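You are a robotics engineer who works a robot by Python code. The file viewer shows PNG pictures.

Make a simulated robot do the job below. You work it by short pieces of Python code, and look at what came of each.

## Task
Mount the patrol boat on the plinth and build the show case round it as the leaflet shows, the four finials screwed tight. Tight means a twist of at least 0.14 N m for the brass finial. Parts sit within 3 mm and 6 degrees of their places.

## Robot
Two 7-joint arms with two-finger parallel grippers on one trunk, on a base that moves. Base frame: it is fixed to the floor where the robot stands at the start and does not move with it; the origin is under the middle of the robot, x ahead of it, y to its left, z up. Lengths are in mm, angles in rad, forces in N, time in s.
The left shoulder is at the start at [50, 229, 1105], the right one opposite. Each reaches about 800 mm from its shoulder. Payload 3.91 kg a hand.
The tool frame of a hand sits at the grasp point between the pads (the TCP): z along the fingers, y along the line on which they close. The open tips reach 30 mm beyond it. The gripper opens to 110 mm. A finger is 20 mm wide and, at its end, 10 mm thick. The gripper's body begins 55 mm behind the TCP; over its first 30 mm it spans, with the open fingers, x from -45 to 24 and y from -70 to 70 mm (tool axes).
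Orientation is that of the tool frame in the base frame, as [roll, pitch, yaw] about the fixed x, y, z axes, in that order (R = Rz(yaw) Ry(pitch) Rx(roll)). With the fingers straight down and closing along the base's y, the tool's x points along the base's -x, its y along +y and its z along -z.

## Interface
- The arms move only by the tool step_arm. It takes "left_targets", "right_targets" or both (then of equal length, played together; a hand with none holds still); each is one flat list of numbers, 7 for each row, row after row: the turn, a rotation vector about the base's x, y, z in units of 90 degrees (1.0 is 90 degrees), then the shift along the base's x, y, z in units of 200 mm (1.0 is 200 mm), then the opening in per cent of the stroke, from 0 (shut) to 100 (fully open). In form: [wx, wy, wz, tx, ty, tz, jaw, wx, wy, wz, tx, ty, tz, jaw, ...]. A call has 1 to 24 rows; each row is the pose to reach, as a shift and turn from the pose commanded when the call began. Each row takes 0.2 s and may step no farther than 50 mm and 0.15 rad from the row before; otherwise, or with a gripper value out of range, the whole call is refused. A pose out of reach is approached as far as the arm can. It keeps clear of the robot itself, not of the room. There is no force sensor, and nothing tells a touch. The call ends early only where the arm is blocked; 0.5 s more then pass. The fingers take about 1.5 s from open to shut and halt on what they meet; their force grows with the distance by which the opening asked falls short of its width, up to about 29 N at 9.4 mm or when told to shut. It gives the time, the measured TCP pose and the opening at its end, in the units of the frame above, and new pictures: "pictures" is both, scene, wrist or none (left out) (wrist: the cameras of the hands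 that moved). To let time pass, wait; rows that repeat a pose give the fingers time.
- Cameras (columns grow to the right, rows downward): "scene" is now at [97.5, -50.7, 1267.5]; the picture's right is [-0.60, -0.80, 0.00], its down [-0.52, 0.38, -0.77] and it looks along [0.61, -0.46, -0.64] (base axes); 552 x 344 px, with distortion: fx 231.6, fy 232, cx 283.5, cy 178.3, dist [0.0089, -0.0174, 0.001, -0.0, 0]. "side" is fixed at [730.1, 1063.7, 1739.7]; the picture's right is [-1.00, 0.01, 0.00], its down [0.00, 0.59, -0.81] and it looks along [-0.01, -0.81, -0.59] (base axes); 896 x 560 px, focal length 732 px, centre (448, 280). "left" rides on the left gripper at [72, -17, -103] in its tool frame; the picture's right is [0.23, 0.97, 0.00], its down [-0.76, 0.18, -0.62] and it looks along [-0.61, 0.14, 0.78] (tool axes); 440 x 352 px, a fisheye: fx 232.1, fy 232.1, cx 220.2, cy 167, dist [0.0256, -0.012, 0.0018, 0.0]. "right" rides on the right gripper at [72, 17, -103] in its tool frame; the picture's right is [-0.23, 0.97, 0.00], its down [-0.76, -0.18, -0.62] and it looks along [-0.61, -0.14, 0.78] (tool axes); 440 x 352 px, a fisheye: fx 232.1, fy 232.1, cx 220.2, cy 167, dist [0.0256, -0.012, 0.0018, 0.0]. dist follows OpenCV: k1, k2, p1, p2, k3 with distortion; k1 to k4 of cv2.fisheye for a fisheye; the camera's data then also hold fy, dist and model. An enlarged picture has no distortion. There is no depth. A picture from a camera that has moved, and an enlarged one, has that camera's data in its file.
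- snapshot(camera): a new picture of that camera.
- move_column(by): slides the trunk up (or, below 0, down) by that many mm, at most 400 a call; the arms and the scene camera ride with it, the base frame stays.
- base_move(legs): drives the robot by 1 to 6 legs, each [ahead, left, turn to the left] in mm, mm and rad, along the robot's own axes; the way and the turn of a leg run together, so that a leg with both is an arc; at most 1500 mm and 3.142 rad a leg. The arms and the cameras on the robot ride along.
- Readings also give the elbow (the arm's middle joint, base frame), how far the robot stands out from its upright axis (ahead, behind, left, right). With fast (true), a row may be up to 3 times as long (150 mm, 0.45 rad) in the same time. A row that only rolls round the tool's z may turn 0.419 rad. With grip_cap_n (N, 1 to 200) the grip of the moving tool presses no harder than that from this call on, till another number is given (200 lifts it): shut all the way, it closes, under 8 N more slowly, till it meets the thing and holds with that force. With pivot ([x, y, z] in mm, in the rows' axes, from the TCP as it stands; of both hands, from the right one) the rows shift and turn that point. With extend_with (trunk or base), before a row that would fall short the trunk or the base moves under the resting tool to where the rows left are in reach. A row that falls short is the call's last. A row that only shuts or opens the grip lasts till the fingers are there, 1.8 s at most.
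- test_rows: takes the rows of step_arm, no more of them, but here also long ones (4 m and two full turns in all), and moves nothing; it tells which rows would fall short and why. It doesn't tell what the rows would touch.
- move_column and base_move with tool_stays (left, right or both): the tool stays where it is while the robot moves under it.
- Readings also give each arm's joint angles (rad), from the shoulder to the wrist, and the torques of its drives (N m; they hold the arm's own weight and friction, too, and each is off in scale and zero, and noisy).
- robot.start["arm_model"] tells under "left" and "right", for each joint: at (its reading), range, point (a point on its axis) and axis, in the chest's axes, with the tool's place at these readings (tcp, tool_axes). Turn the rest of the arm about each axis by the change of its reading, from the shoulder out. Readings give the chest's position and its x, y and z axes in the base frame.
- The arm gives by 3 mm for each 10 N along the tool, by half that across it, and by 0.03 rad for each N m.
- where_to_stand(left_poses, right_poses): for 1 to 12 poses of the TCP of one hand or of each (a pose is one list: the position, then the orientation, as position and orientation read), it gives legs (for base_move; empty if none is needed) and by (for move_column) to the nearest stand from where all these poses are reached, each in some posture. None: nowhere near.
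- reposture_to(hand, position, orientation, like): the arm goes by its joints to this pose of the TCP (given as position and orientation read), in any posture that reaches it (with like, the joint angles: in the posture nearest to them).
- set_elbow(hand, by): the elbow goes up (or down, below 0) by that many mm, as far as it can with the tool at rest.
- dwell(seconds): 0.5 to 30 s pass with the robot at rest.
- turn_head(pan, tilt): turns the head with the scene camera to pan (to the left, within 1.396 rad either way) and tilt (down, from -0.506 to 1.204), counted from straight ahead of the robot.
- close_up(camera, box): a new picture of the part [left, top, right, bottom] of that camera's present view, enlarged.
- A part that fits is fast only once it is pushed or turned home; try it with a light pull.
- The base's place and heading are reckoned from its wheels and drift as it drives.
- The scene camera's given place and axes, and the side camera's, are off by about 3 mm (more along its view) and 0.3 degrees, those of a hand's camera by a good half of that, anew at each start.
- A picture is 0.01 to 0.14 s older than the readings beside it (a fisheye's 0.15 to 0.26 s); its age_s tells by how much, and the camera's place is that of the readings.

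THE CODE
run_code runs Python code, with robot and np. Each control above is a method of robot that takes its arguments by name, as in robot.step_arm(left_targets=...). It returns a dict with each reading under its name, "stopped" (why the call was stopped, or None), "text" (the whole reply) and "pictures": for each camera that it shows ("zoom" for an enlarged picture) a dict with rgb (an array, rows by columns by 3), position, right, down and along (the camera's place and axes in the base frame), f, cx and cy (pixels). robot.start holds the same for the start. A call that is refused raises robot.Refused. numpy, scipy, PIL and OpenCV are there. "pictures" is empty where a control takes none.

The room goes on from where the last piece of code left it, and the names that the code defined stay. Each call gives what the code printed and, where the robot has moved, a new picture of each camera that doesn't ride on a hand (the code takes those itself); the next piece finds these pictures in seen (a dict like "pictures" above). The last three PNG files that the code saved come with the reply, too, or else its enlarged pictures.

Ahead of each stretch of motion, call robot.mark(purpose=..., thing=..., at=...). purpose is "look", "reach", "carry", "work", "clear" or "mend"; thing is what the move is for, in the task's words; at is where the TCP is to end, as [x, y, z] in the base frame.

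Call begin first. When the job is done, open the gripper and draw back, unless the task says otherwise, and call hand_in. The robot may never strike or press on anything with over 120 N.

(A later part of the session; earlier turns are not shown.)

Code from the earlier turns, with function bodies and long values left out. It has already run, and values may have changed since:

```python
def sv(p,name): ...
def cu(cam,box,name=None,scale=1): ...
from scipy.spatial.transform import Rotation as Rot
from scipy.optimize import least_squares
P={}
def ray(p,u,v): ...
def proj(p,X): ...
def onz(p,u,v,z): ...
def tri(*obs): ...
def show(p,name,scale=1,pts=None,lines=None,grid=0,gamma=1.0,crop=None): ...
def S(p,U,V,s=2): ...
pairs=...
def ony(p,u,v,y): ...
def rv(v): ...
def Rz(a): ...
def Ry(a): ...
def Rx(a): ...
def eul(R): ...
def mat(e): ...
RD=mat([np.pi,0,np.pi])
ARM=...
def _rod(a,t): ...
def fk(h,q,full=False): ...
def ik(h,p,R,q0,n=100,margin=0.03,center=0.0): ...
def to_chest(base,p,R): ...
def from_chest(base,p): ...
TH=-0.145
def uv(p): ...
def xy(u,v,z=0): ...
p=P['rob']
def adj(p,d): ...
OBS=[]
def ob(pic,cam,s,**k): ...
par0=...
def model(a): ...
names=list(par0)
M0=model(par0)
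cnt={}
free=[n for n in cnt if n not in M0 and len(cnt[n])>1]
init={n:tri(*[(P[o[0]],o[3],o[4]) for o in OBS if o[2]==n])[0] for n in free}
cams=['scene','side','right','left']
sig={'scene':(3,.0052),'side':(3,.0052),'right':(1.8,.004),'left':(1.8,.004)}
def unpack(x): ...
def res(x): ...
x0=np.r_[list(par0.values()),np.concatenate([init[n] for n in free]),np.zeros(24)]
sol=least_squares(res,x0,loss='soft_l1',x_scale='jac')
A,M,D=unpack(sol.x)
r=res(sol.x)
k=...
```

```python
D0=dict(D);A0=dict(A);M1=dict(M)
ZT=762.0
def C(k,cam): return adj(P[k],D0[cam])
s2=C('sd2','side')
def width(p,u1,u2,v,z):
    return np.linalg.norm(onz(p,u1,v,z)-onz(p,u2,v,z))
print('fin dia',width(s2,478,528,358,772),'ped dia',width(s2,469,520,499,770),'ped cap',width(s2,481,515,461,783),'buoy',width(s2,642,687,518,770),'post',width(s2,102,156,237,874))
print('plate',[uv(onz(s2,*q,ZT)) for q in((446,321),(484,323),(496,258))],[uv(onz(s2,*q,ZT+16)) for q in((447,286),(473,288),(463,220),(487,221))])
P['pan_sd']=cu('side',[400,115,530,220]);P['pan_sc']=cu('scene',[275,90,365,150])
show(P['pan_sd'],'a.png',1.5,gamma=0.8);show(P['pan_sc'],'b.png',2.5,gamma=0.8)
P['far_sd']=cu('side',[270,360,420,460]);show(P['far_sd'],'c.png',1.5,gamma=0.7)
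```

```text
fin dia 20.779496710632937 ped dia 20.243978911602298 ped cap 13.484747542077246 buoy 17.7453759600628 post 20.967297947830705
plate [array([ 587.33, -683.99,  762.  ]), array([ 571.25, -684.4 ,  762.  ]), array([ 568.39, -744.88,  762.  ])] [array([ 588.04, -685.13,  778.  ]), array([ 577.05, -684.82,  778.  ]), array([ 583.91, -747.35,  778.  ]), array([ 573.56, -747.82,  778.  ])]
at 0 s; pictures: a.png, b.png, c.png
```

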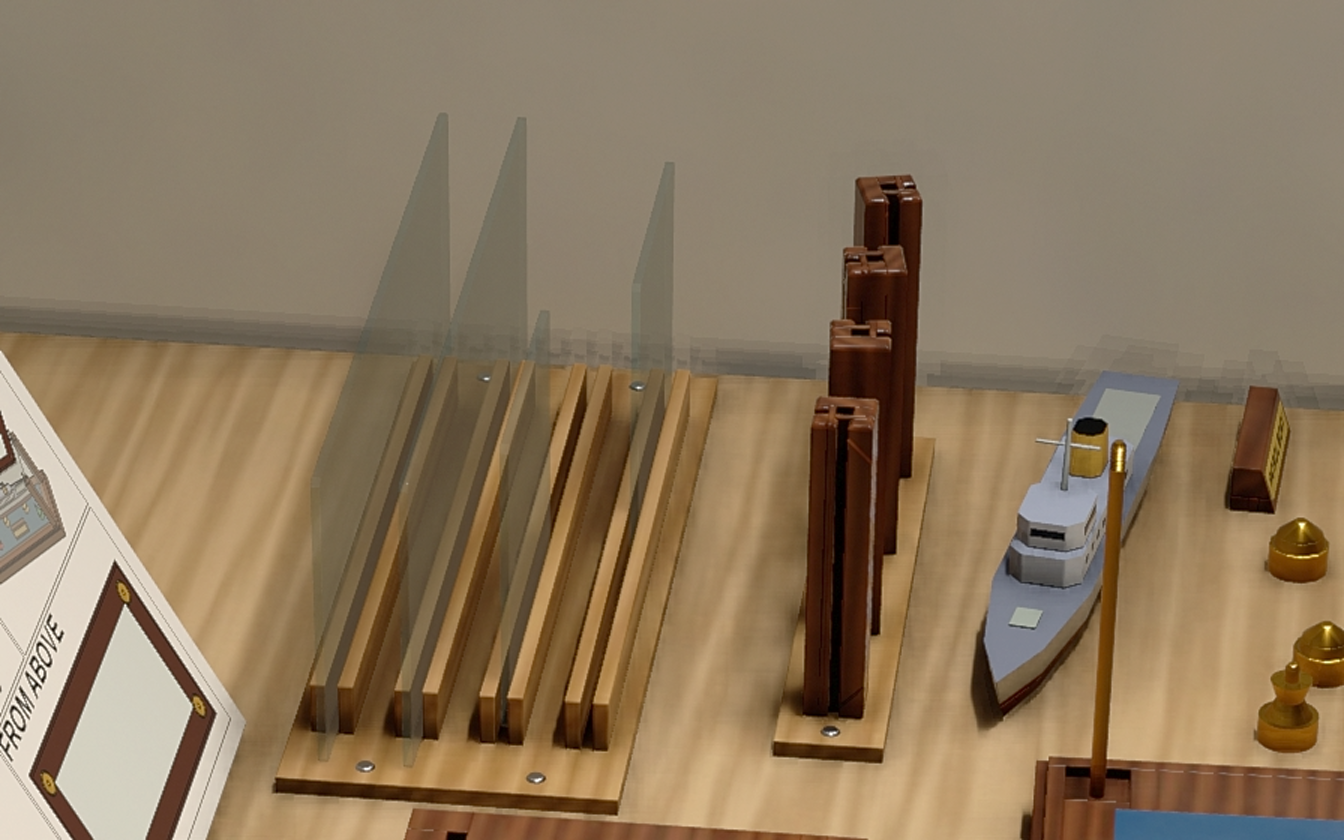

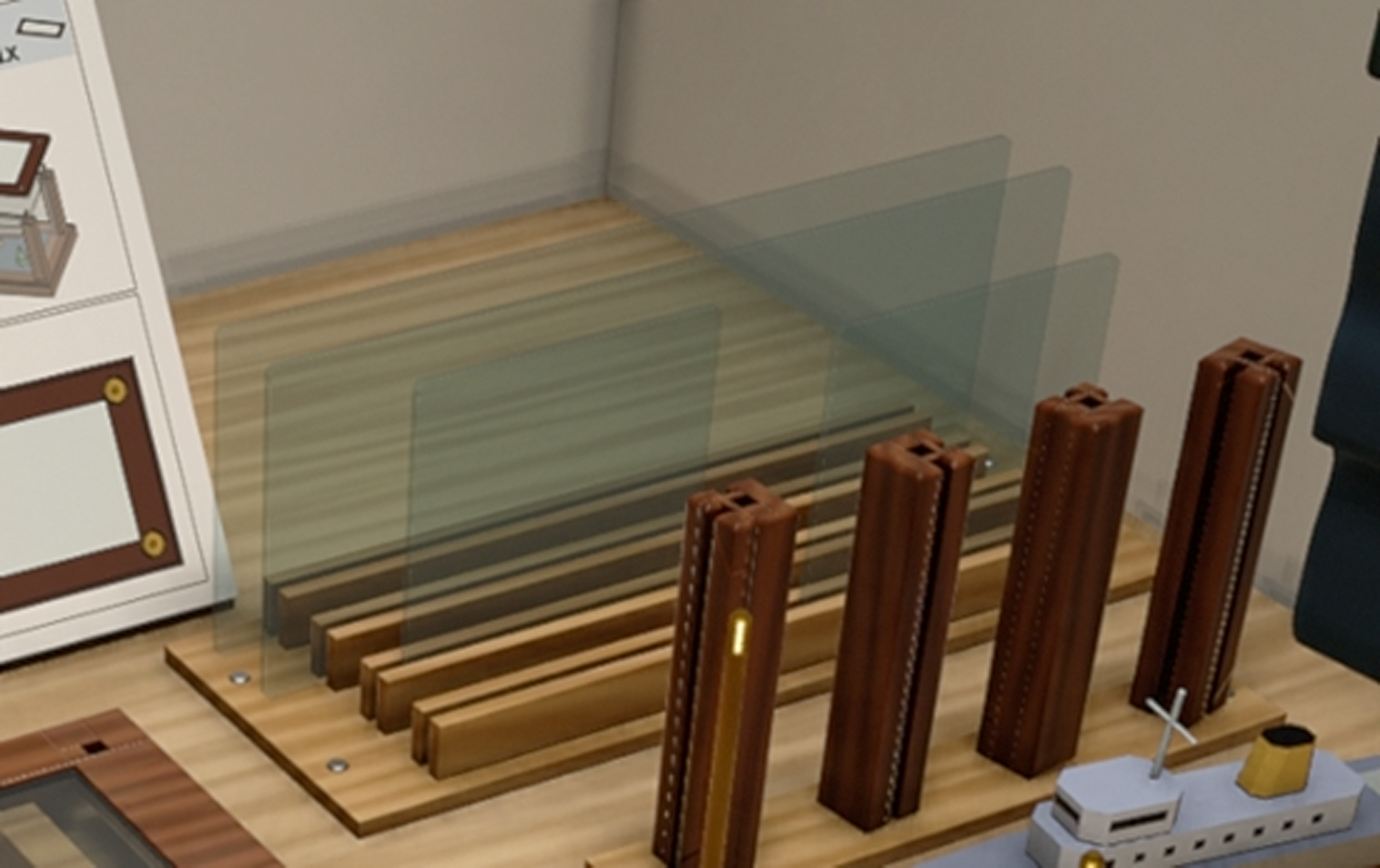

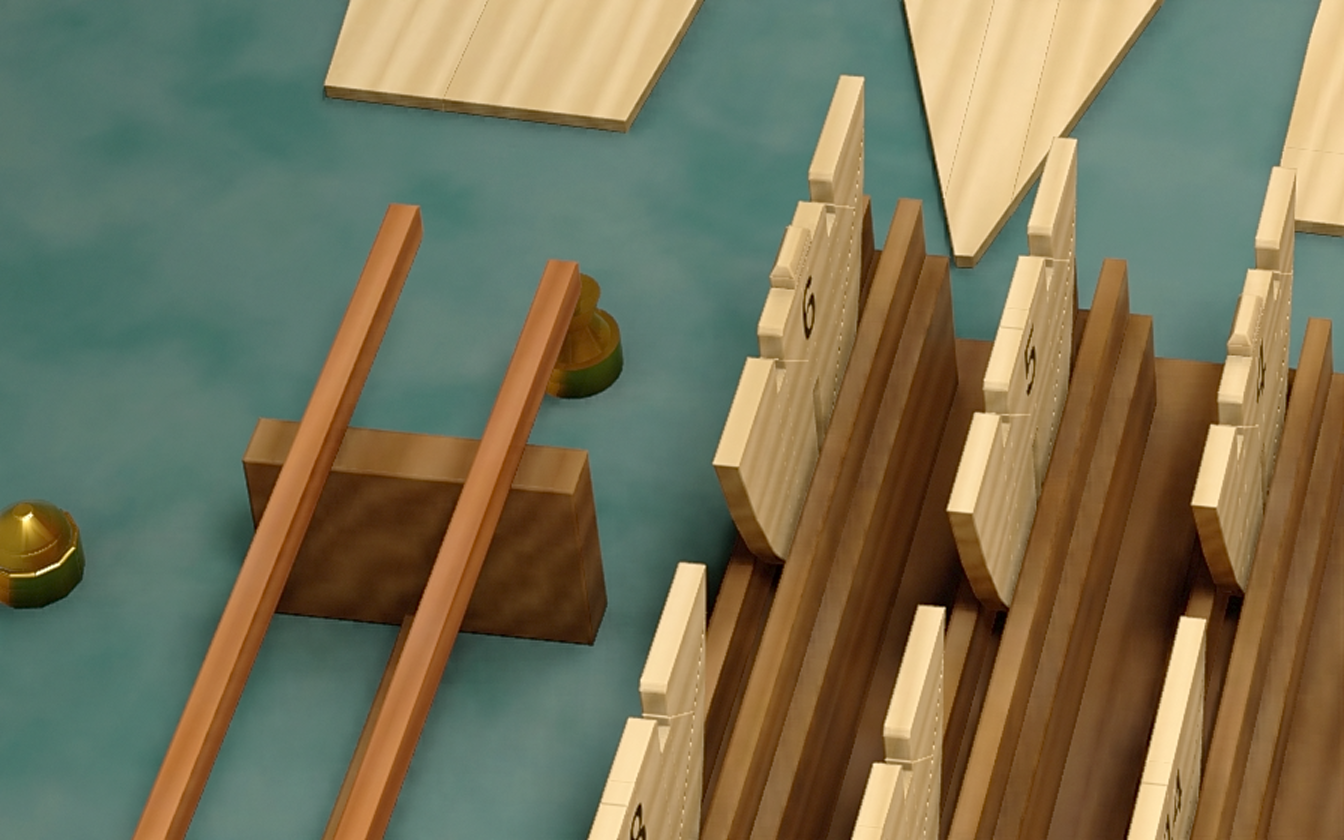

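```python
a,b=C('pan_sc','scene'),C('pan_sd','side')
for k,(x,y) in {'L2_l':((216,328),(316,480)),'L2_r':((1010,134),(444,113)),'L1_l':((266,369),(404,484)),'L1_r':((1070,165),(521,118)),'S2_l':((415,380),(502,456)),'S2_r':((720,305),(544,311)),'S1_l':((834,324),(636,283)),'S1_r':((1118,252),(670,162)),
 'L2_lb':((216,654),(324,762)),'L1_lb':((263,700),(409,767)),'scr1':((239,677),(365,766)),'scr2':((337,765),(536,777)),'rackFL':((360,820),(617,799))}.items():
    X,e=tri(S(a,*x,2.5),S(b,*y,1.5));print(k,X,uv(X),e)
f=C('far_sd','side')
def vert(p,top,bot,s,zb=ZT):
    B=onz(*S(p,*bot,s),zb);o,d=ray(*S(p,*top,s));t=((B-o)[:2]@d[:2])/(d[:2]@d[:2]);return uv(B),uv(o+t*d)
print('block',vert(f,(575,494),(594,644),1.5),vert(f,(589,452),(608,605),1.5))
for h in (50,): 
    print('batten ends',uv(onz(*S(f,564,262,1.5),ZT+h+8)),uv(onz(*S(f,405,206,1.5),ZT+h+8)))
print('ped near edge',uv(onz(*S(f,582,398,1.5),ZT)),'right edge',uv(onz(*S(f,622,370,1.5),ZT)))
print('finA near edge',uv(onz(*S(f,28,608,1.5),ZT)))
for h in(70,85,100): print('bulk6',h,uv(onz(*S(f,727,467,1.5),ZT+h)),uv(onz(*S(f,851,77,1.5),ZT+h)))
print('rack',uv(onz(*S(f,958,385,1.5),ZT+6)),uv(onz(*S(f,1156,400,1.5),ZT+6)))
```

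```text
L2_l [ 795.35 -582.85  869.4 ] [ 871.22 -461.81  869.4 ] [0.08, 0.08]
L2_r [ 757.46 -861.12  868.71] [ 873.94 -742.63  868.71] [0.89, 0.89]
L1_l [ 767.5  -578.88  869.34] [ 843.09 -461.91  869.34] [0.48, 0.48]
L1_r [ 730.26 -857.8   868.31] [ 846.54 -743.28  868.31] [0.99, 0.99]
S2_l [ 737.05 -605.35  867.65] [ 816.79 -492.5   867.65] [1.7, 1.7]
S2_r [ 722.97 -705.39  867.95] [ 817.3  -593.52  867.95] [0.64, 0.64]
S1_l [ 692.11 -719.09  870.47] [ 788.75 -611.54  870.47] [0.15, 0.15]
S1_r [ 678.51 -820.09  868.51] [ 789.89 -713.44  868.51] [0.81, 0.81]
L2_lb [ 795.29 -583.28  766.78] [ 871.22 -462.24  766.78] [0.28, 0.28]
L1_lb [ 767.44 -579.48  766.27] [ 843.12 -462.51  766.27] [0.38, 0.38]
scr1 [ 781.89 -581.65  765.96] [ 857.73 -462.57  765.96] [0.09, 0.09]
scr2 [ 726.3  -573.87  766.05] [ 801.6  -462.91  766.05] [0.03, 0.03]
rackFL [ 700.31 -561.01  765.6 ] [ 774.02 -453.94  765.6 ] [0.19, 0.19]
block (array([889.69, 318.59, 762.  ]), array([889.47, 318.51, 806.78])) (array([889.62, 307.7 , 762.  ]), array([889.39, 307.62, 807.73]))
batten ends [904.73 266.74 820.  ] [942.67 255.12 820.  ]
ped near edge [910.86 250.35 762.  ] right edge [904.41 240.94 762.  ]
finA near edge [1010.12  325.4   762.  ]
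bulk6 70 [852.64 330.01 832.  ] [854.22 215.47 832.  ]
bulk6 85 [847.95 343.75 847.  ] [849.5  231.11 847.  ]
bulk6 100 [843.26 357.49 862.  ] [844.79 246.76 862.  ]
rack [828.9  240.86 768.  ] [785.46 239.31 768.  ]
at 0 s; pictures: none, as the robot has not moved
```

```python
P['gl']=cu('side',[585,120,685,295]);g=C('gl','side')
tl=np.array(robot.start['left_position'])
L=[[tl+[x,y,z] for x,y in((45,-70),(45,70),(-24,70),(-24,-70),(45,-70))] for z in(55,85)]+[[tl+[x,y,-30] for x,y in((10,55),(10,65),(-10,65),(-10,55),(10,55))]]+[[tl,tl+[0,0,190]]]
show(g,'a.png',2,gamma=0.55,lines=L,pts=[tl+[-72,-17,103]])
P['gr']=cu('scene',[350,0,500,145]);g=C('gr','scene')
tl=np.array(robot.start['right_position'])
L=[[tl+[x,y,z] for x,y in((45,-70),(45,70),(-24,70),(-24,-70),(45,-70))] for z in(55,85)]+[[tl+[x,s*y,-30] for x,y in((10,55),(10,65),(-10,65),(-10,55),(10,55))] for s in(1,-1)]+[[tl,tl+[0,0,190]]]
show(g,'b.png',2.5,gamma=0.5,lines=L,pts=[tl+[-72,17,103]])
a=C('pan_sc','scene');print('far corner',uv(onz(*S(a,607,196,2.5),ZT)))
print('tblFR',uv(onz(*S(C('r0b','right'),8,342,3),ZT)),uv(onz(s2,736,250,ZT)),uv(onz(s2,10,210,ZT)))
w=C('wall','side');print('baseboard',[uv(onz(*S(w,*q,1.5),0)) for q in((855,757),(1150,783))])
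o,d=ray(*S(a,621,2,2.5));o2,d2=ray(*S(w,238,10,1.5))
t=np.linalg.solve(np.c_[d[:2],-d2[:2]],(o2-o)[:2]);print('wall corner',uv(o+t[0]*d))
```

```text
far corner [1108.27 -762.84  762.  ]
tblFR [ 463.63 -769.42  762.  ] [ 464.95 -766.73  762.  ] [ 783.35 -761.5   762.  ]
baseboard [array([ 367.24, -760.95,    0.  ]), array([ -11.58, -764.01,    0.  ])]
wall corner [1125.31 -774.36  827.44]
at 0 s; pictures: a.png, b.png
```

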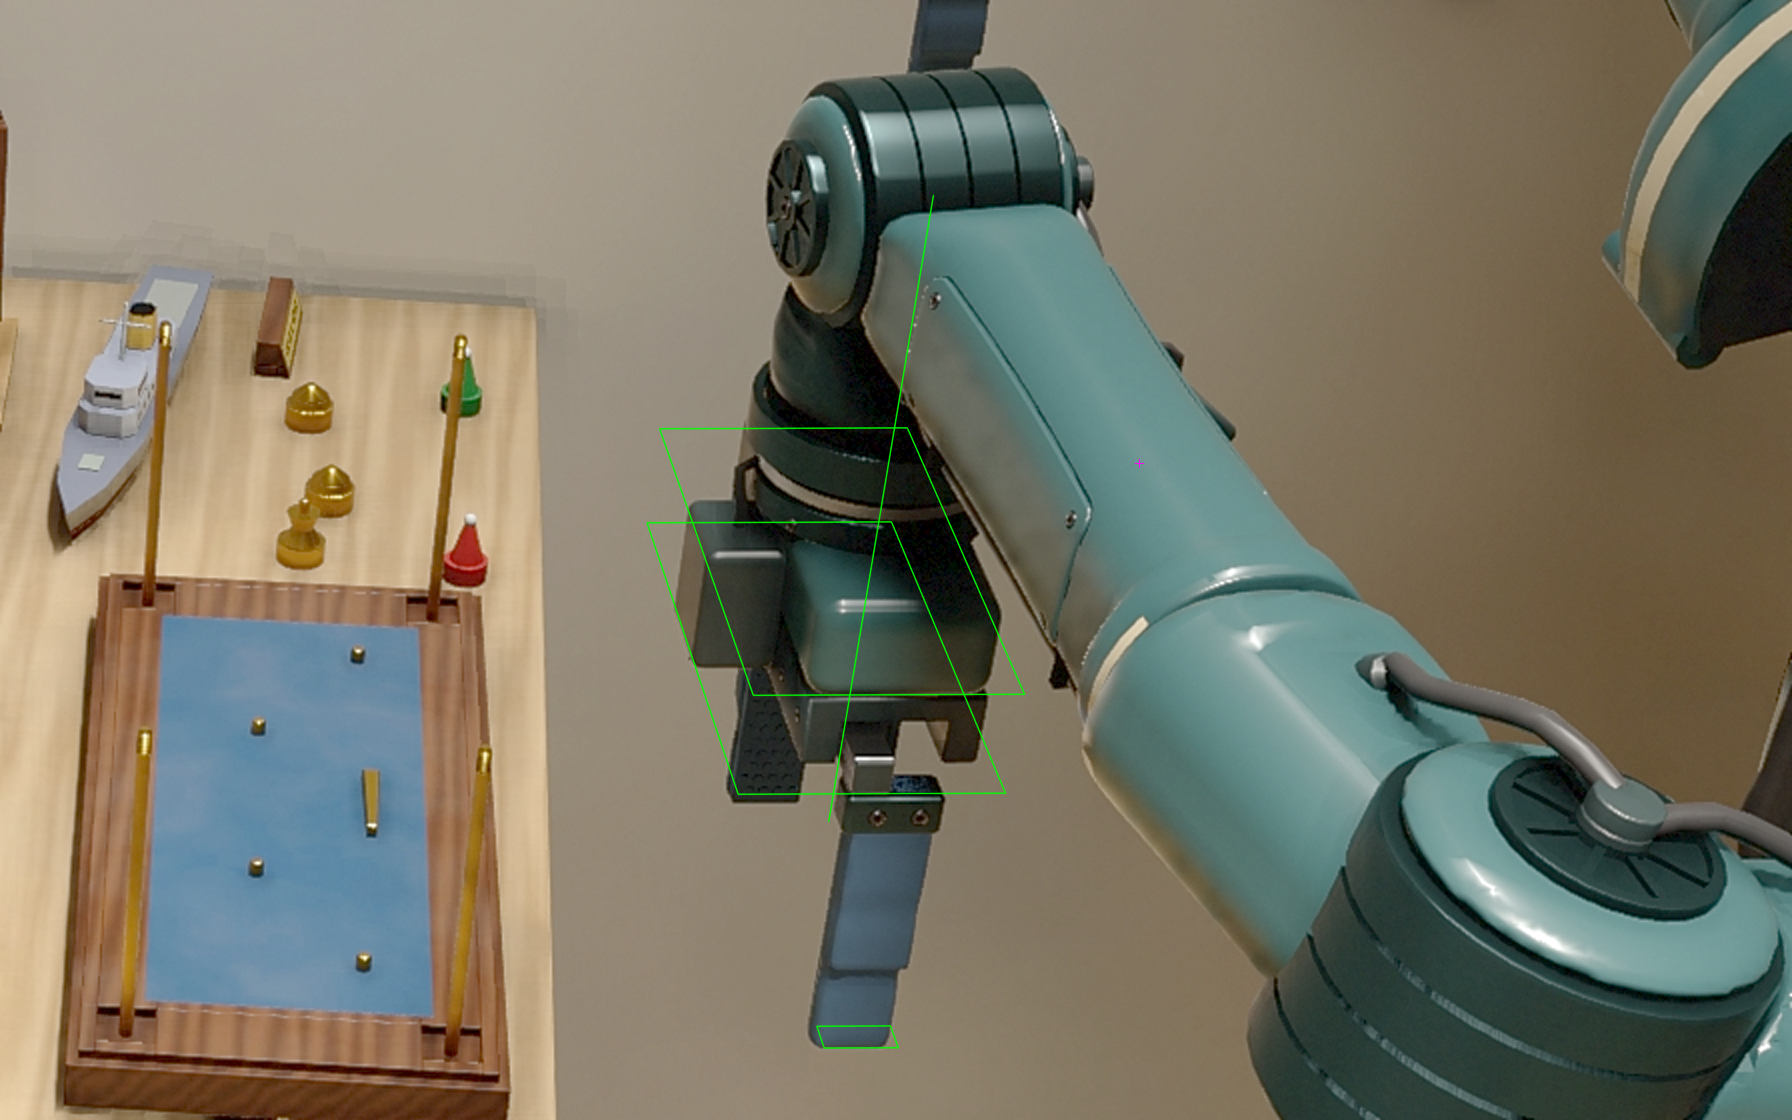

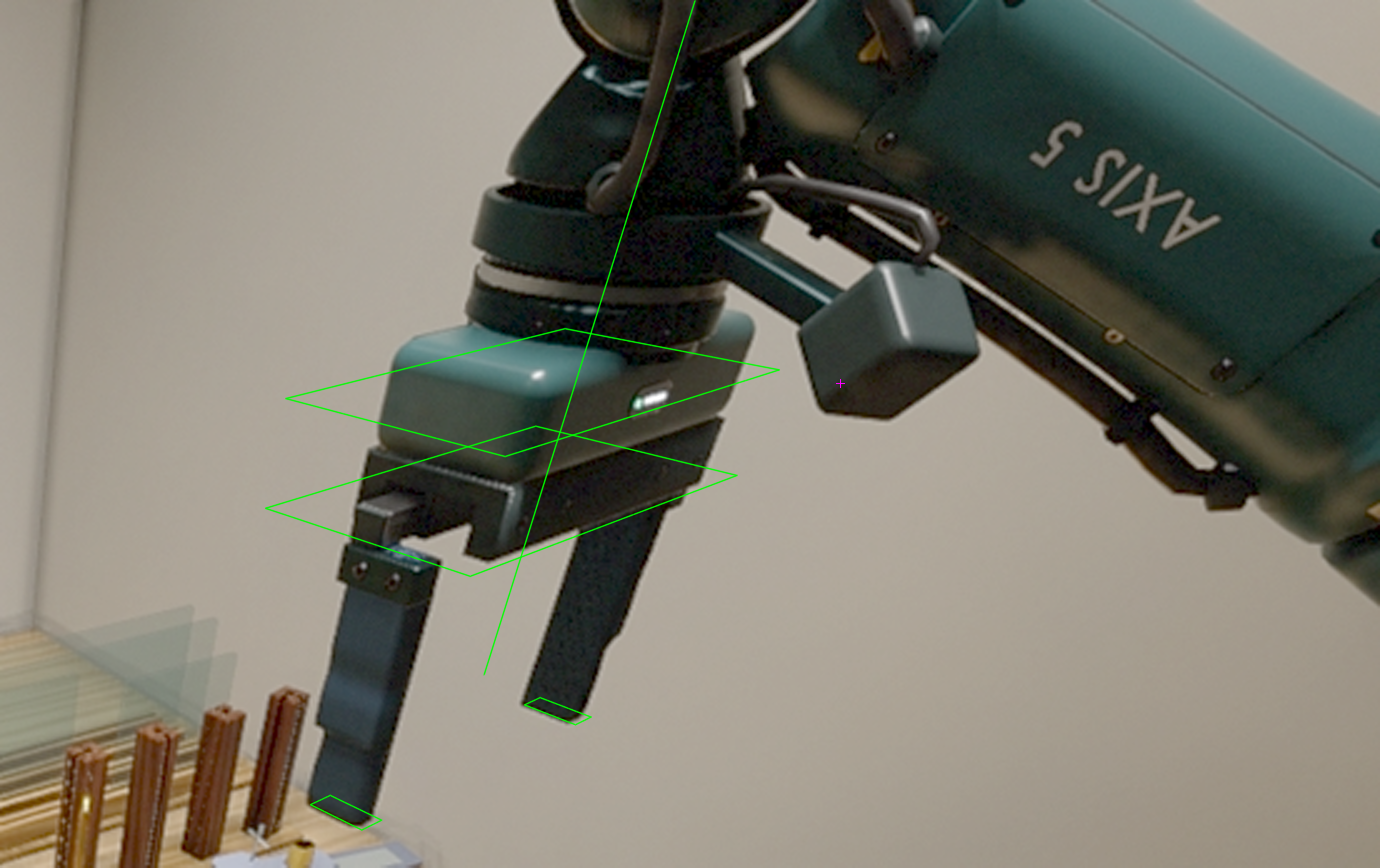

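```python
def tool(psi,tilt=0,side=0):
    """fingers down, tool x at world yaw psi; tilt>0 leans the wrist toward tool +x; side leans about tool x"""
    return Rz(psi)@Ry(tilt)@Rx(side)@np.diag([1.,-1,-1])
assert np.allclose(tool(np.pi),RD)
def mkbase(u,v,rel,cz=1105): b=xy(u,v);return (b[0],b[1],TH+rel,cz)
def qref(h): return np.array([0.9,0.9,-0.6,1.5,-0.8,1.5,0.])
rng_=np.random.default_rng(0)
def feas(h,base,p,R,n=14):
    pc,Rc=to_chest(base,p,R);out=[]
    for i in range(n):
        q0=np.array([rng_.uniform(0,2),rng_.uniform(0,2),rng_.uniform(-1.8,0.3),1.5,rng_.uniform(-1.5,0),1.5,rng_.uniform(-1,1)])
        q,e=ik(h,pc,Rc,q0,60)
        if e<1e-3 and q[5]>0: out.append(q)
    return out
def rep(h,base,nm,p,R):
    o=feas(h,base,p,R)
    sh=from_chest(base,ARM[h]['pt'][1]);w=np.array(p)-190*R[:,2]
    if not o: print(h,nm,'NO d=%.0f'%np.linalg.norm(w-sh));return
    mg=[np.min(np.minimum(q-ARM[h]['rng'][:,0],ARM[h]['rng'][:,1]-q)) for q in o];q=o[int(np.argmax(mg))]
    el=np.array([uv(from_chest(base,fk(h,q_,True)[2][3])) for q_ in o])
    print(h,nm,'d=%.0f'%np.linalg.norm(w-sh),'margin %.2f'%max(mg),q,'elbow v %.0f..%.0f z %.0f..%.0f'%(el[:,1].min(),el[:,1].max(),el[:,2].min(),el[:,2].max()))
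PC=np.array([A0['px'],A0['py'],A0['pz']]);PY=A0['pyaw']
def pl(u,v,z): return PC+Rz(PY)@np.array([u,v,z],float)
H=np.pi/2
b1=mkbase(265,-150,-0.42,1125)
rep('left',b1,'farped',xy(914,240,794),tool(TH-H,0.15))
rep('left',b1,'pegL',pl(12,48,33),tool(TH-H,0.15))
for nm,p,R in [('ped',xy(562,-533,794),tool(TH+H)),('pegR',pl(12,-48,33),tool(TH+H)),('boat',xy(640,-632,794),tool(TH+H)),('boatP',pl(12,0,60),tool(TH+H)),('red',xy(494,-527,794),tool(TH+H)),('redP',pl(-26,104,33),tool(TH+2.4)),('green',xy(497,-671,794),tool(TH+H)),('greenP',pl(-26,-104,33),tool(TH-2.4)),('plate',xy(579,-716,794),tool(TH+H,0.15)),('post4',xy(711,-691,880),tool(TH+H)),('FRhi',pl(-56,-146,245),tool(TH+H)),('FLhi',pl(-56,146,245),tool(TH+H)),('BLlo',pl(56,146,110),tool(TH+H)),('S1',xy(789,-662,880),tool(TH+H))]:
    rep('right',b1,nm,p,R)
```

```text
left farped d=557 margin 0.78 [ 1.33  1.19 -1.74  0.98 -1.57  1.22 -1.33] elbow v 229..246 z 999..1115
left pegL d=387 margin 0.40 [ 1.77  0.1  -2.17  1.9  -1.46  1.09  0.54] elbow v -74..-8 z 937..1176
right ped d=403 margin 0.68 [ 1.28  0.89 -1.65  1.83 -1.84  1.32 -1.01] elbow v -672..-623 z 942..1170
right pegR d=375 margin 0.56 [ 1.5   0.46 -1.89  1.95 -1.76  1.27 -0.46] elbow v -609..-545 z 905..1102
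right boat d=512 margin 0.69 [ 1.47  0.72 -1.88  1.29 -1.54  1.19 -1.42] elbow v -653..-613 z 962..1107
right boatP d=372 margin 0.49 [ 1.34  0.37 -1.64  1.97 -1.83  1.52 -0.38] elbow v -581..-533 z 926..1055
right red d=344 margin 0.43 [ 0.7   1.02 -1.04  2.08 -2.05  1.56 -1.05] elbow v -684..-638 z 953..1077
right redP d=375 margin 0.47 [ 1.3   0.07 -1.76  1.95 -1.9   1.49 -0.9 ] elbow v -504..-469 z 909..1153
right green d=428 margin 0.79 [ 1.32  1.2  -1.71  1.72 -1.72  1.22 -1.44] elbow v -688..-647 z 969..1090
right greenP d=342 margin 0.15 [ 1.55  0.67 -1.97  2.08 -1.79  1.23 -2.85] elbow v -649..-641 z 1009..1112
right plate d=496 margin 0.78 [ 1.4   0.94 -1.78  1.38 -1.77  1.22 -1.48] elbow v -677..-655 z 997..1114
right post4 d=586 margin 0.62 [ 1.57  0.48 -1.85  0.7  -1.36  1.39 -1.78] elbow v -611..-587 z 1048..1165
right FRhi d=316 margin 0.28 [ 1.77  0.91 -1.45  2.19 -1.31  1.73 -0.69] elbow v -675..-668 z 1097..1167
right FLhi d=364 margin 0.36 [ 2.1  -0.04 -1.59  2.   -1.09  1.33 -0.02] elbow v -467..-441 z 1099..1281
right BLlo d=450 margin 0.27 [ 1.48 -0.13 -1.62  1.62 -1.66  1.53 -0.24] elbow v -449..-424 z 990..1198
right S1 NO d=640
at 0 s; pictures: none, as the robot has not moved
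```

```python
from scipy.spatial.transform import Slerp
ST={}
def upd(r):
    for k,v in r.items():
        if k not in('pictures','text'): ST[k]=v
    return r
upd(robot.start)
def meas(h): return np.array(ST[h+'_position'],float),mat(ST[h+'_orientation'])
CMD={h:[*meas(h),100.] for h in('left','right')}
def resync(h): CMD[h][0],CMD[h][1]=meas(h)
def J(mm): return float(np.clip(mm/1.1,0,100))
def rvec(R): return Rot.from_matrix(R).as_rotvec()
def dense(h,wps,blend=25,v=42,w=0.13):
    pts=[tuple(CMD[h])];sp=[]
    for wp in wps:
        wp=list(wp)+[None]*(4-len(wp))
        pts.append((np.array(wp[0],float) if wp[0] is not None else pts[-1][0],wp[1] if wp[1] is not None else pts[-1][1],wp[2] if wp[2] is not None else pts[-1][2]));sp.append(wp[3] or v)
    def lerp(a,b,t): return (a[0]+(b[0]-a[0])*t,rv(rvec(b[1]@a[1].T)*t)@a[1],a[2]+(b[2]-a[2])*t)
    out=[];n=len(pts)-1;Ls=[np.linalg.norm(pts[i+1][0]-pts[i][0]) for i in range(n)]
    bl=[0]+[min(blend,0.45*Ls[i-1],0.45*Ls[i]) for i in range(1,n)]+[0]
    for i in range(n):
        t0=bl[i]/max(Ls[i],1e-9);t1=1-bl[i+1]/max(Ls[i],1e-9)
        for t in np.linspace(t0,t1,30): out.append(lerp(pts[i],pts[i+1],t)+(sp[i],))
        if bl[i+1]>0:
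            a=lerp(pts[i],pts[i+1],t1);c=lerp(pts[i+1],pts[i+2],bl[i+1]/Ls[i+1]);b=pts[i+1]
            for t in np.linspace(0,1,14)[1:-1]: out.append(lerp(lerp(a,b,t),lerp(b,c,t),t)+(sp[i]*(1-t)+sp[i+1]*t,))
    s=[0.]
    for a,b in zip(out[:-1],out[1:]):
        s.append(s[-1]+max(np.linalg.norm(b[0]-a[0])/b[3],np.linalg.norm(rvec(b[1]@a[1].T))/w,abs(b[2]-a[2])/14,1e-9))
    return out,np.array(s),lerp
def plan(paths,blend=25,v=42,w=0.13,nmin=1):
    DD={h:dense(h,wp,blend,v,w) for h,wp in paths.items()}
    S_=max(d[1][-1] for d in DD.values())
    N=max(nmin,int(np.ceil(S_+(1.6 if S_>1 else 0.5))))
    vel=np.array([min(1,(i+0.7)/2.0,(N-i-0.4)/2.2) for i in range(N)]);fr=np.cumsum(vel)/vel.sum()
    rows={}
    for h,(out,s,lerp) in DD.items():
        rr=[]
        for f_ in fr:
            x=f_*s[-1];i=min(max(np.searchsorted(s,x)-1,0),len(s)-2);rr.append(lerp(out[i],out[i+1],min(1,(x-s[i])/(s[i+1]-s[i]))))
        rows[h]=rr
    return rows
def flat(h,rr,ref=None):
    ref=ref or CMD[h];o=[]
    for p,R,j in rr: o+=list(rvec(R@ref[1].T)/H)+list((p-ref[0])/200)+[float(np.clip(j,0,100))]
    return [float(x) for x in o]
def test(rows):
    k={}
    for h,rr in rows.items():
        idx=np.unique(np.round(np.linspace(0,len(rr)-1,min(len(rr),24))).astype(int));k[h+'_targets']=flat(h,[rr[i] for i in idx])
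    return robot.test_rows(**k)['text']
def status(hs=('left','right')):
    for h in hs:
        p,R=meas(h);print(h,'p',p,'err',p-CMD[h][0],'rot',np.degrees(rvec(R@CMD[h][1].T)),'w',ST[h+'_width'],'q',np.array(ST[h+'_joint angles']),'elbow uv',uv(ST[h+'_elbow']).round(),'tq',np.array(ST[h+'_joint torques']))
    print('t',ST['time_s'],'base',ST['robot x, y, heading'],'chest',ST['chest position'])
def run(rows,quiet=False,**kw):
    N=len(next(iter(rows.values())));nc=int(np.ceil(N/24));cuts=np.round(np.linspace(0,N,nc+1)).astype(int)
    for a,b in zip(cuts[:-1],cuts[1:]):
        r=upd(robot.step_arm(**{h+'_targets':flat(h,rr[a:b]) for h,rr in rows.items()},**kw))
        for h,rr in rows.items(): CMD[h]=list(rr[b-1])
        if r['stopped'] or 'short' in r['text']:
            print('!!',r['text']);status(rows.keys());raise RuntimeError('stopped')
    if not quiet: status(rows.keys())
    return r
def go(paths,blend=25,v=42,w=0.13,nmin=1,check=True,quiet=False,**kw):
    rows=plan(paths,blend,v,w,nmin)
    if check:
        t=test(rows)
        if 'short' in t and 'no row' not in t.lower(): print('TEST:',t);raise RuntimeError('test')
    return run(rows,quiet,**kw)
def grip(h,mm,**kw):
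    hs=[h] if isinstance(h,str) else h
    return run({x:[(CMD[x][0],CMD[x][1],J(mm))] for x in hs},**kw)
def mark(purpose,thing,at): robot.mark(purpose=purpose,thing=thing,at=[float(x) for x in at])
b1=mkbase(265,-142,-0.42,1105)
pL,RL=to_chest(b1[:3]+(0,),xy(880,235,1010),tool(TH-H,0.0));pR,RR=to_chest(b1[:3]+(0,),xy(562,-520,1000),tool(TH+H))
print(pL,pR,b1)
rows=plan({'left':[([450,300,1020],tool(-2.0),J(70)),(pL,RL,J(40))],'right':[(pR,RR,J(45))]},blend=150)
print(len(rows['left']),test(rows))
```

```text
[ 407.82  595.01 1010.  ] [ 425.32 -224.04 1000.  ] (np.float64(241.70114003728986), np.float64(-178.80033250716957), -0.565, 1105)
18 every row is in reach
at 0 s; pictures: scene, side
```

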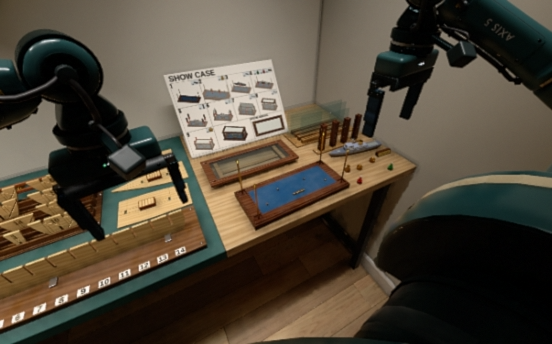

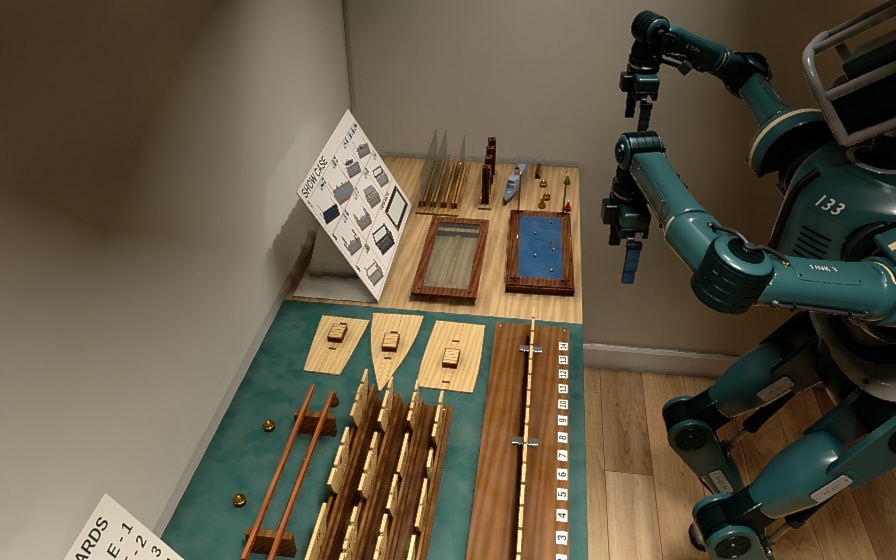

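```python
mark('reach','pedestals',xy(880,235,1010))
r=run(rows)
print(r['text'])
```

```text
left p [ 407.7  596.9 1011.1] err [-0.12  1.89  1.1 ] rot [-0.19  0.01  0.16] w 40.4 q [ 1.84  1.38 -1.58  1.22 -1.61  1.83 -1.31] elbow uv [  47.  539. 1124.] tq [ 7.15 -3.44  6.15  1.05 -0.01 -0.03  0.01]
right p [ 425.3 -225.   998.9] err [-0.02 -0.96 -1.1 ] rot [0.02 0.11 0.01] w 45.0 q [-0.7   2.42  0.73  1.91 -1.02  1.23 -1.17] elbow uv [ 279. -385. 1281.] tq [11.11  2.94  5.01 -2.45  0.12 -0.07  0.04]
t 4.6 base [1.9, -3.2, 0.001] chest [-0.0, -0.2, 1103.4]
time_s: 4.6
left_position: [407.7, 596.9, 1011.1]
left_orientation: [3.14, -0.003, -1.148]
left_width: 40.4
left_joint angles: [1.843, 1.382, -1.58, 1.223, -1.609, 1.834, -1.312]
left_joint torques: [7.15, -3.44, 6.15, 1.05, -0.01, -0.03, 0.01]
left_elbow: [123.9, 526.3, 1124.4]
right_position: [425.3, -225.0, 998.9]
right_orientation: [-3.14, -0.001, 1.991]
right_width: 45.0
right_joint angles: [-0.703, 2.424, 0.728, 1.913, -1.021, 1.234, -1.166]
right_joint torques: [11.11, 2.94, 5.01, -2.45, 0.12, -0.07, 0.04]
right_elbow: [220.5, -420.9, 1280.7]
left joints allow a turn about the tool's z of: [1.571, -4.189]
right joints allow a turn about the tool's z of: [4.189, -1.92]
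trunk travel left (down, up): [-325.0, 178.0]
robot x, y, heading: [1.9, -3.2, 0.001]
stands out: [486.0, 295.0, 645.0, 497.0]
chest position: [-0.0, -0.2, 1103.4]
chest axes: [[1.0, 0.0, 0.0001], [0.0, 1.0, 0.0], [-0.0001, 0.0, 1.0]]
head pan, tilt: [-0.641, 0.7]
at 5 s; pictures: scene, side
```

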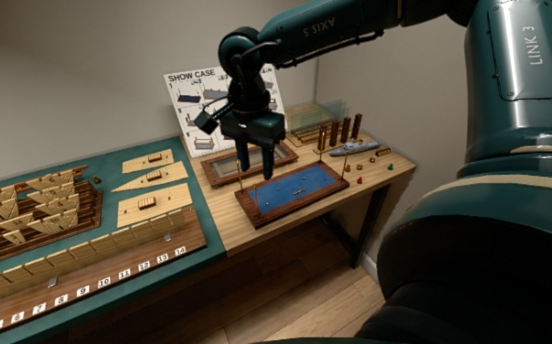

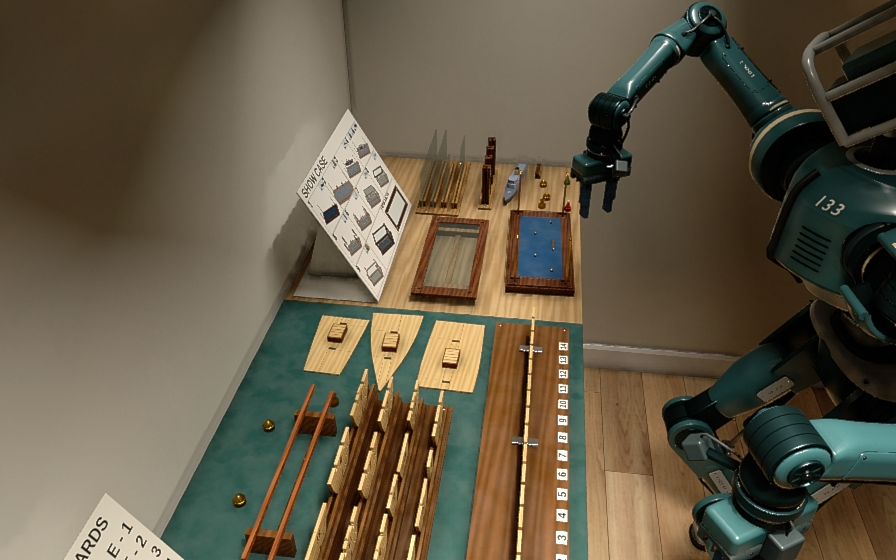

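```python
P['far_sc']=cu('scene',[10,145,120,215]);show(P['far_sc'],'a.png',2.5,gamma=0.7)
P['far_sd2']=cu('side',[215,370,465,560]);show(P['far_sd2'],'b.png',1.5,gamma=0.7)
```

```text
at 5 s; pictures: a.png, b.png
```

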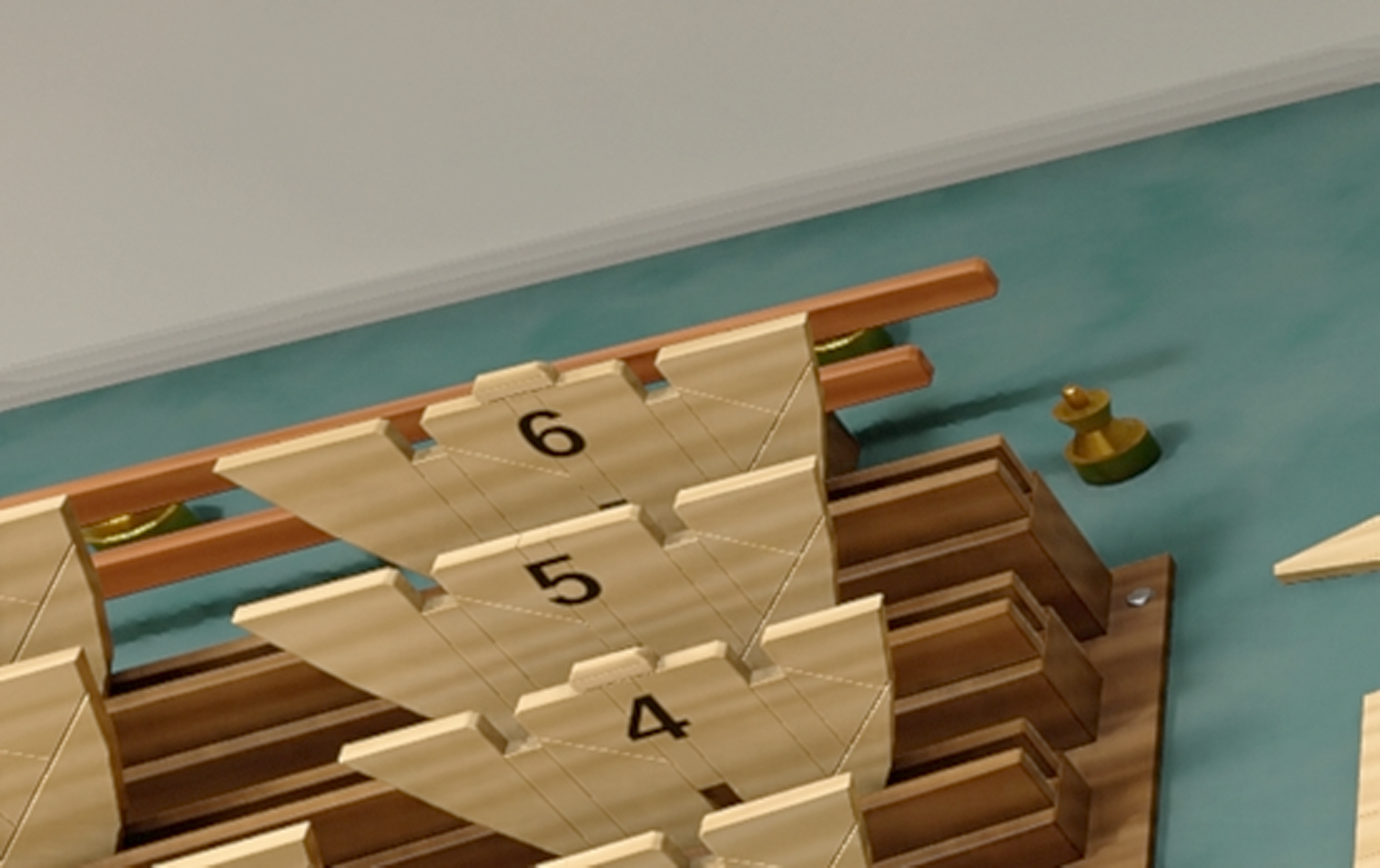

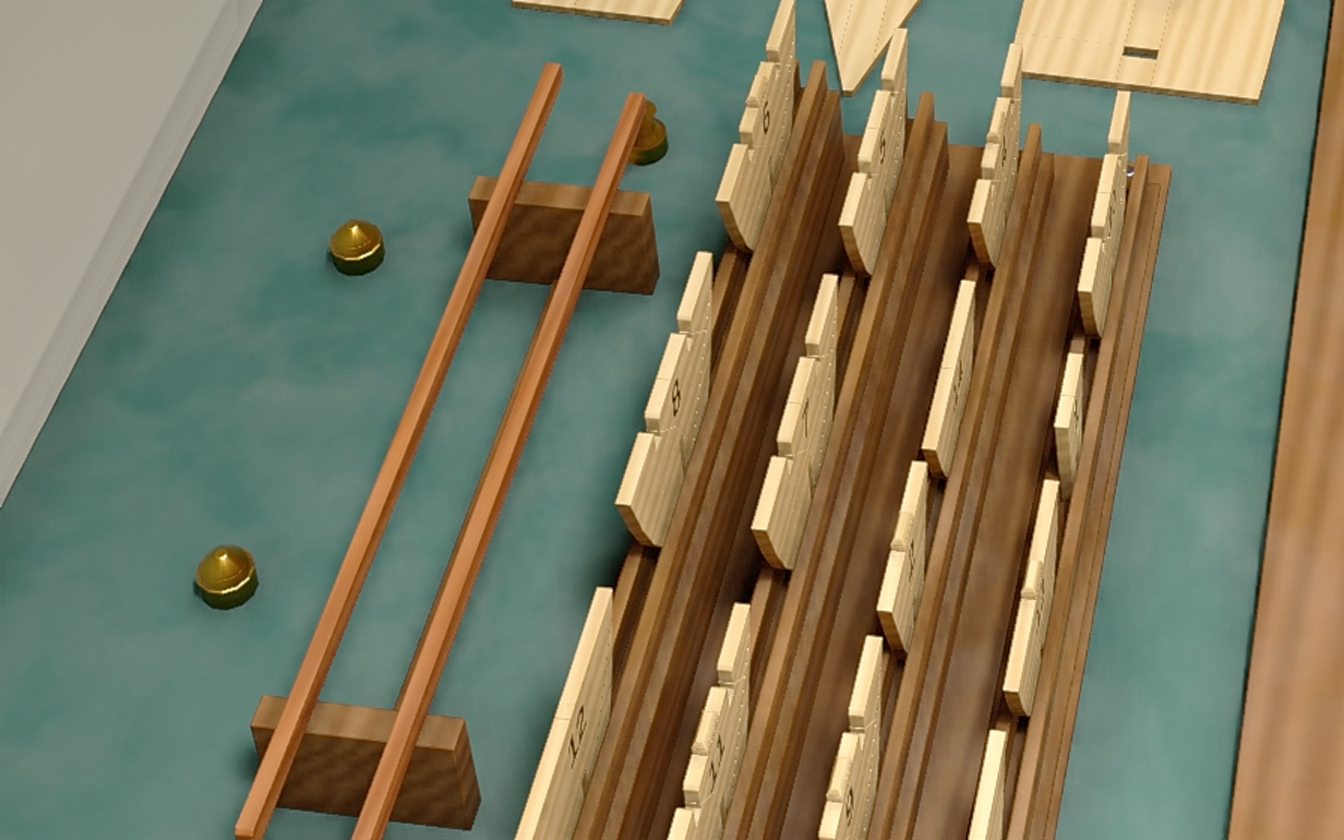

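```python
a,b=C('far_sc','scene'),C('far_sd','side')
for k,(x,y) in {'bat1':((917,347),(564,262)),'bat2':((983,258),(405,206)),'b6r':((807,314),(851,77)),'b6l':((217,463),(727,467)),'b5r':((816,458),(1066,139)),'decktip':((1275,568),(964,259))}.items():
    X,e=tri(S(a,*x,2.5),S(b,*y,1.5));print(k,X,uv(X),e)
print('ped',uv(onz(*S(a,1070,388,2.5),787)))
b=C('far_sd2','side');print('finA',uv(onz(*S(b,355,223,1.5),780)),'finB',uv(onz(*S(b,224,550,1.5),780)))
p,R=CMD['right'][:2]
pc,Rc=to_chest((0,0,0,1104),p,R)
q,e=ik('right',pc,Rc,[1.5,0.7,-1.6,1.9,-1.6,1.6,-1.1]);print(q,e,fk('right',q,True)[2][3])
```

```text
bat1 [935.45 126.92 814.87] [907.3  260.76 814.87] [0.87, 0.87]
bat2 [971.58 109.81 815.04] [945.52 249.04 815.04] [1.02, 1.02]
b6r [870.95 127.11 867.01] [843.44 251.62 867.01] [0.31, 0.31]
b6l [885.39 236.13 866.79] [841.98 361.59 866.79] [0.28, 0.28]
b5r [826.85 132.68 854.61] [799.   250.76 854.61] [0.37, 0.37]
decktip [857.41  74.44 763.2 ] [837.65 197.55 763.2 ] [0.57, 0.57]
ped [915.76 239.01 787.  ]
finA [1011.49  313.95  780.  ] finB [1004.74  472.73  780.  ]
[ 1.7   0.92 -1.45  1.91 -1.42  1.75 -0.98] 7.341380388379851e-06 [ 252.15 -463.15   28.74]
at 5 s; pictures: none, as the robot has not moved
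```

```python
mark('reach','pedestals',xy(562,-520,1000))
r=upd(robot.reposture_to(hand='right',position=[float(x) for x in p],orientation=[float(x) for x in eul(R)],like=[float(x) for x in q]))
print(r['stopped']);status(['right'])
def leg_to(b):
    x,y,hd=ST['robot x, y, heading'];d=Rz(-hd)@np.array([b[0]-x,b[1]-y,0]);th=b[2]-hd
    k=1 if abs(th)<1e-6 else (th/2)/np.sin(th/2);d=Rz(-th/2)@d*k
    return [float(d[0]),float(d[1]),float(th)]
print(leg_to(b1))
```

```text
None
right p [ 424.8 -223.7 1001.2] err [-0.52  0.34  1.2 ] rot [-0.19  0.01  0.13] w 45.0 q [ 1.66  0.92 -1.41  1.91 -1.44  1.77 -0.98] elbow uv [ 317. -424. 1126.] tq [11.4  -0.79  5.93 -0.06  0.01 -0.1   0.06]
t 9.4 base [1.9, -3.2, 0.001] chest [-1.5, -0.5, 1105.0]
[282.9566141551496, -103.30651076122386, -0.566]
at 9 s; pictures: scene, side
```

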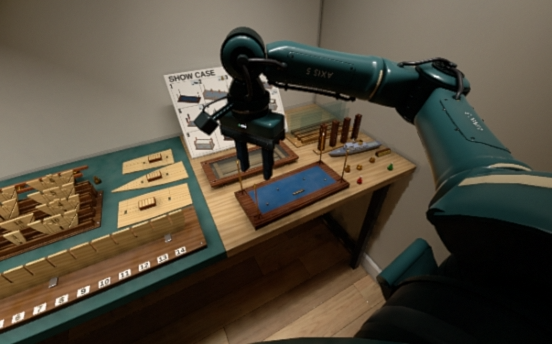

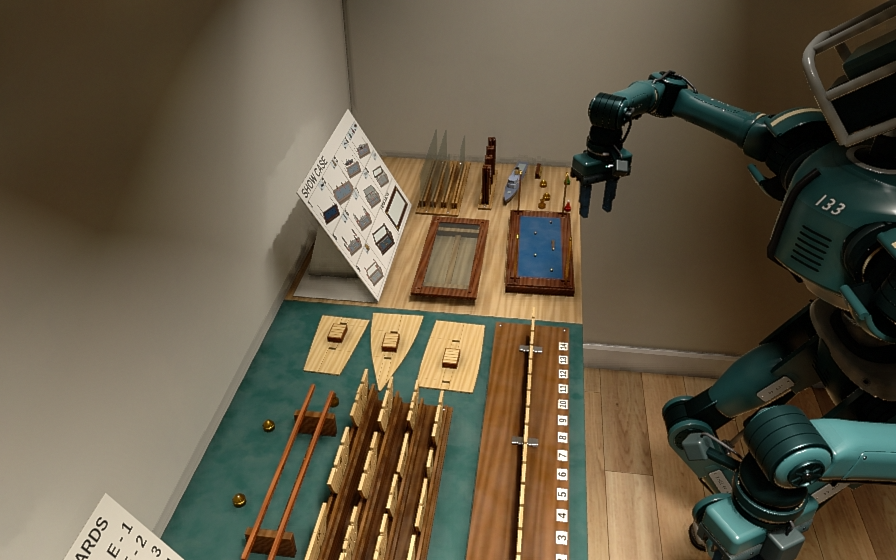

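```python
mark('reach','pedestals',xy(880,235,1010))
r=upd(robot.base_move(legs=[leg_to(b1)]));print(r['text'])
mark('look','plinth',ST['right_position'])
r=upd(robot.turn_head(pan=-0.25,tilt=1.0))
resync('left');resync('right');status()
```

```text
time_s: 11.8
left_position: [906.3, 98.2, 1012.1]
left_orientation: [3.138, -0.002, -1.731]
left_width: 40.4
left_joint angles: [1.826, 1.384, -1.562, 1.225, -1.613, 1.833, -1.312]
left_joint torques: [7.85, -3.23, 5.84, 0.8, 0.01, 0.09, 0.02]
left_elbow: [634.0, 199.7, 1122.5]
right_position: [469.9, -596.6, 1000.0]
right_orientation: [3.141, -0.002, 1.41]
right_width: 45.0
right_joint angles: [1.658, 0.916, -1.403, 1.913, -1.44, 1.775, -0.977]
right_joint torques: [12.17, -1.68, 6.06, -0.24, 0.12, -0.05, 0.06]
right_elbow: [197.8, -703.1, 1125.3]
trunk travel left (down, up): [-325.0, 178.0]
robot x, y, heading: [236.9, -178.4, -0.581]
stands out: [486.0, 295.0, 644.0, 528.0]
chest position: [239.2, -175.4, 1105.3]
chest axes: [[0.835, -0.5503, -0.0001], [0.5503, 0.835, 0.0002], [0.0, -0.0002, 1.0]]
head pan, tilt: [-0.641, 0.7]
left p [ 906.8   97.7 1012.1] err [0. 0. 0.] rot [0. 0. 0.] w 40.4 q [ 1.83  1.38 -1.56  1.23 -1.61  1.83 -1.31] elbow uv [ 600.  285. 1127.] tq [ 7.8  -2.93  5.45  1.38  0.05  0.08  0.07]
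right p [ 470.2 -596.8 1000.1] err [0. 0. 0.] rot [0. 0. 0.] w 45.0 q [ 1.66  0.92 -1.4   1.91 -1.44  1.77 -0.98] elbow uv [ 297. -667. 1125.] tq [11.89 -1.06  5.95 -0.27  0.11 -0.03  0.07]
t 13.0 base [237.2, -178.7, -0.581] chest [239.6, -175.6, 1105.3]
at 13 s; pictures: scene, side
```

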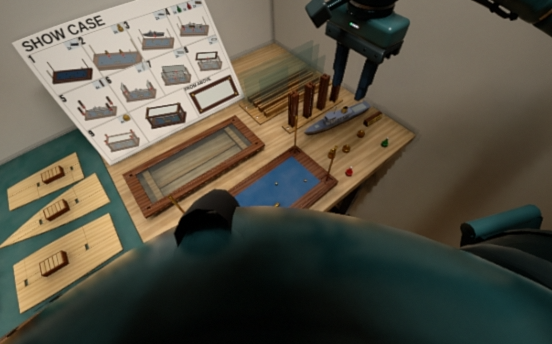

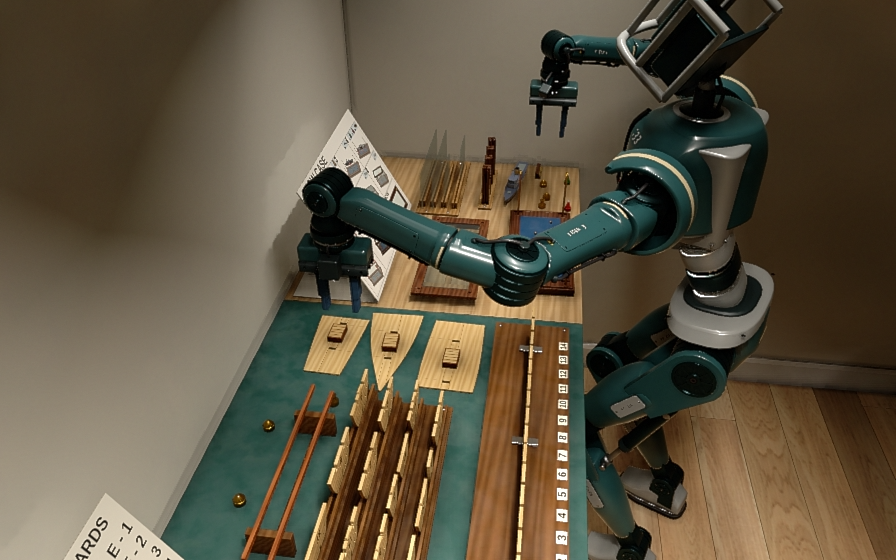

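```python
def snap(h,key=None):
    p=robot.snapshot(camera=h)['pictures'][h];p['tcp']=meas(h) if h in CMD else None;p['cam']=h
    if key:P[key]=p
    return p
def zoom(h,X,half,key=None,name=None,scale=2,gamma=0.8,**k):
    """close-up centred on world point X, half-width in px of the plain picture"""
    s=robot.snapshot(camera=h)['pictures'][h];c=proj(s,X).mean(0) if np.size(X)>2 else np.array(X,float)
    Hh,Ww=s['rgb'].shape[:2];c=np.clip(c,[half,half],[Ww-half,Hh-half])
    p=cu(h,[c[0]-half,c[1]-half,c[0]+half,c[1]+half]);p['cam']=h
    if h in CMD: p['tcp']=meas(h);p['cmd']=(CMD[h][0].copy(),CMD[h][1].copy())
    if key:P[key]=p
    if name: show(p,name,scale,gamma=gamma,**k)
    return p
show(snap('right'),'a.png',2,gamma=0.8,pts=[M1[k] for k in('ped_top','red_top','green_top','fin1top','fin2top','bow','rodFR_top','rodBR_top','post1')])
show(snap('left'),'b.png',2,gamma=0.8,pts=[xy(915,239.5,787)])
```

```text
at 13 s; pictures: a.png, b.png
```

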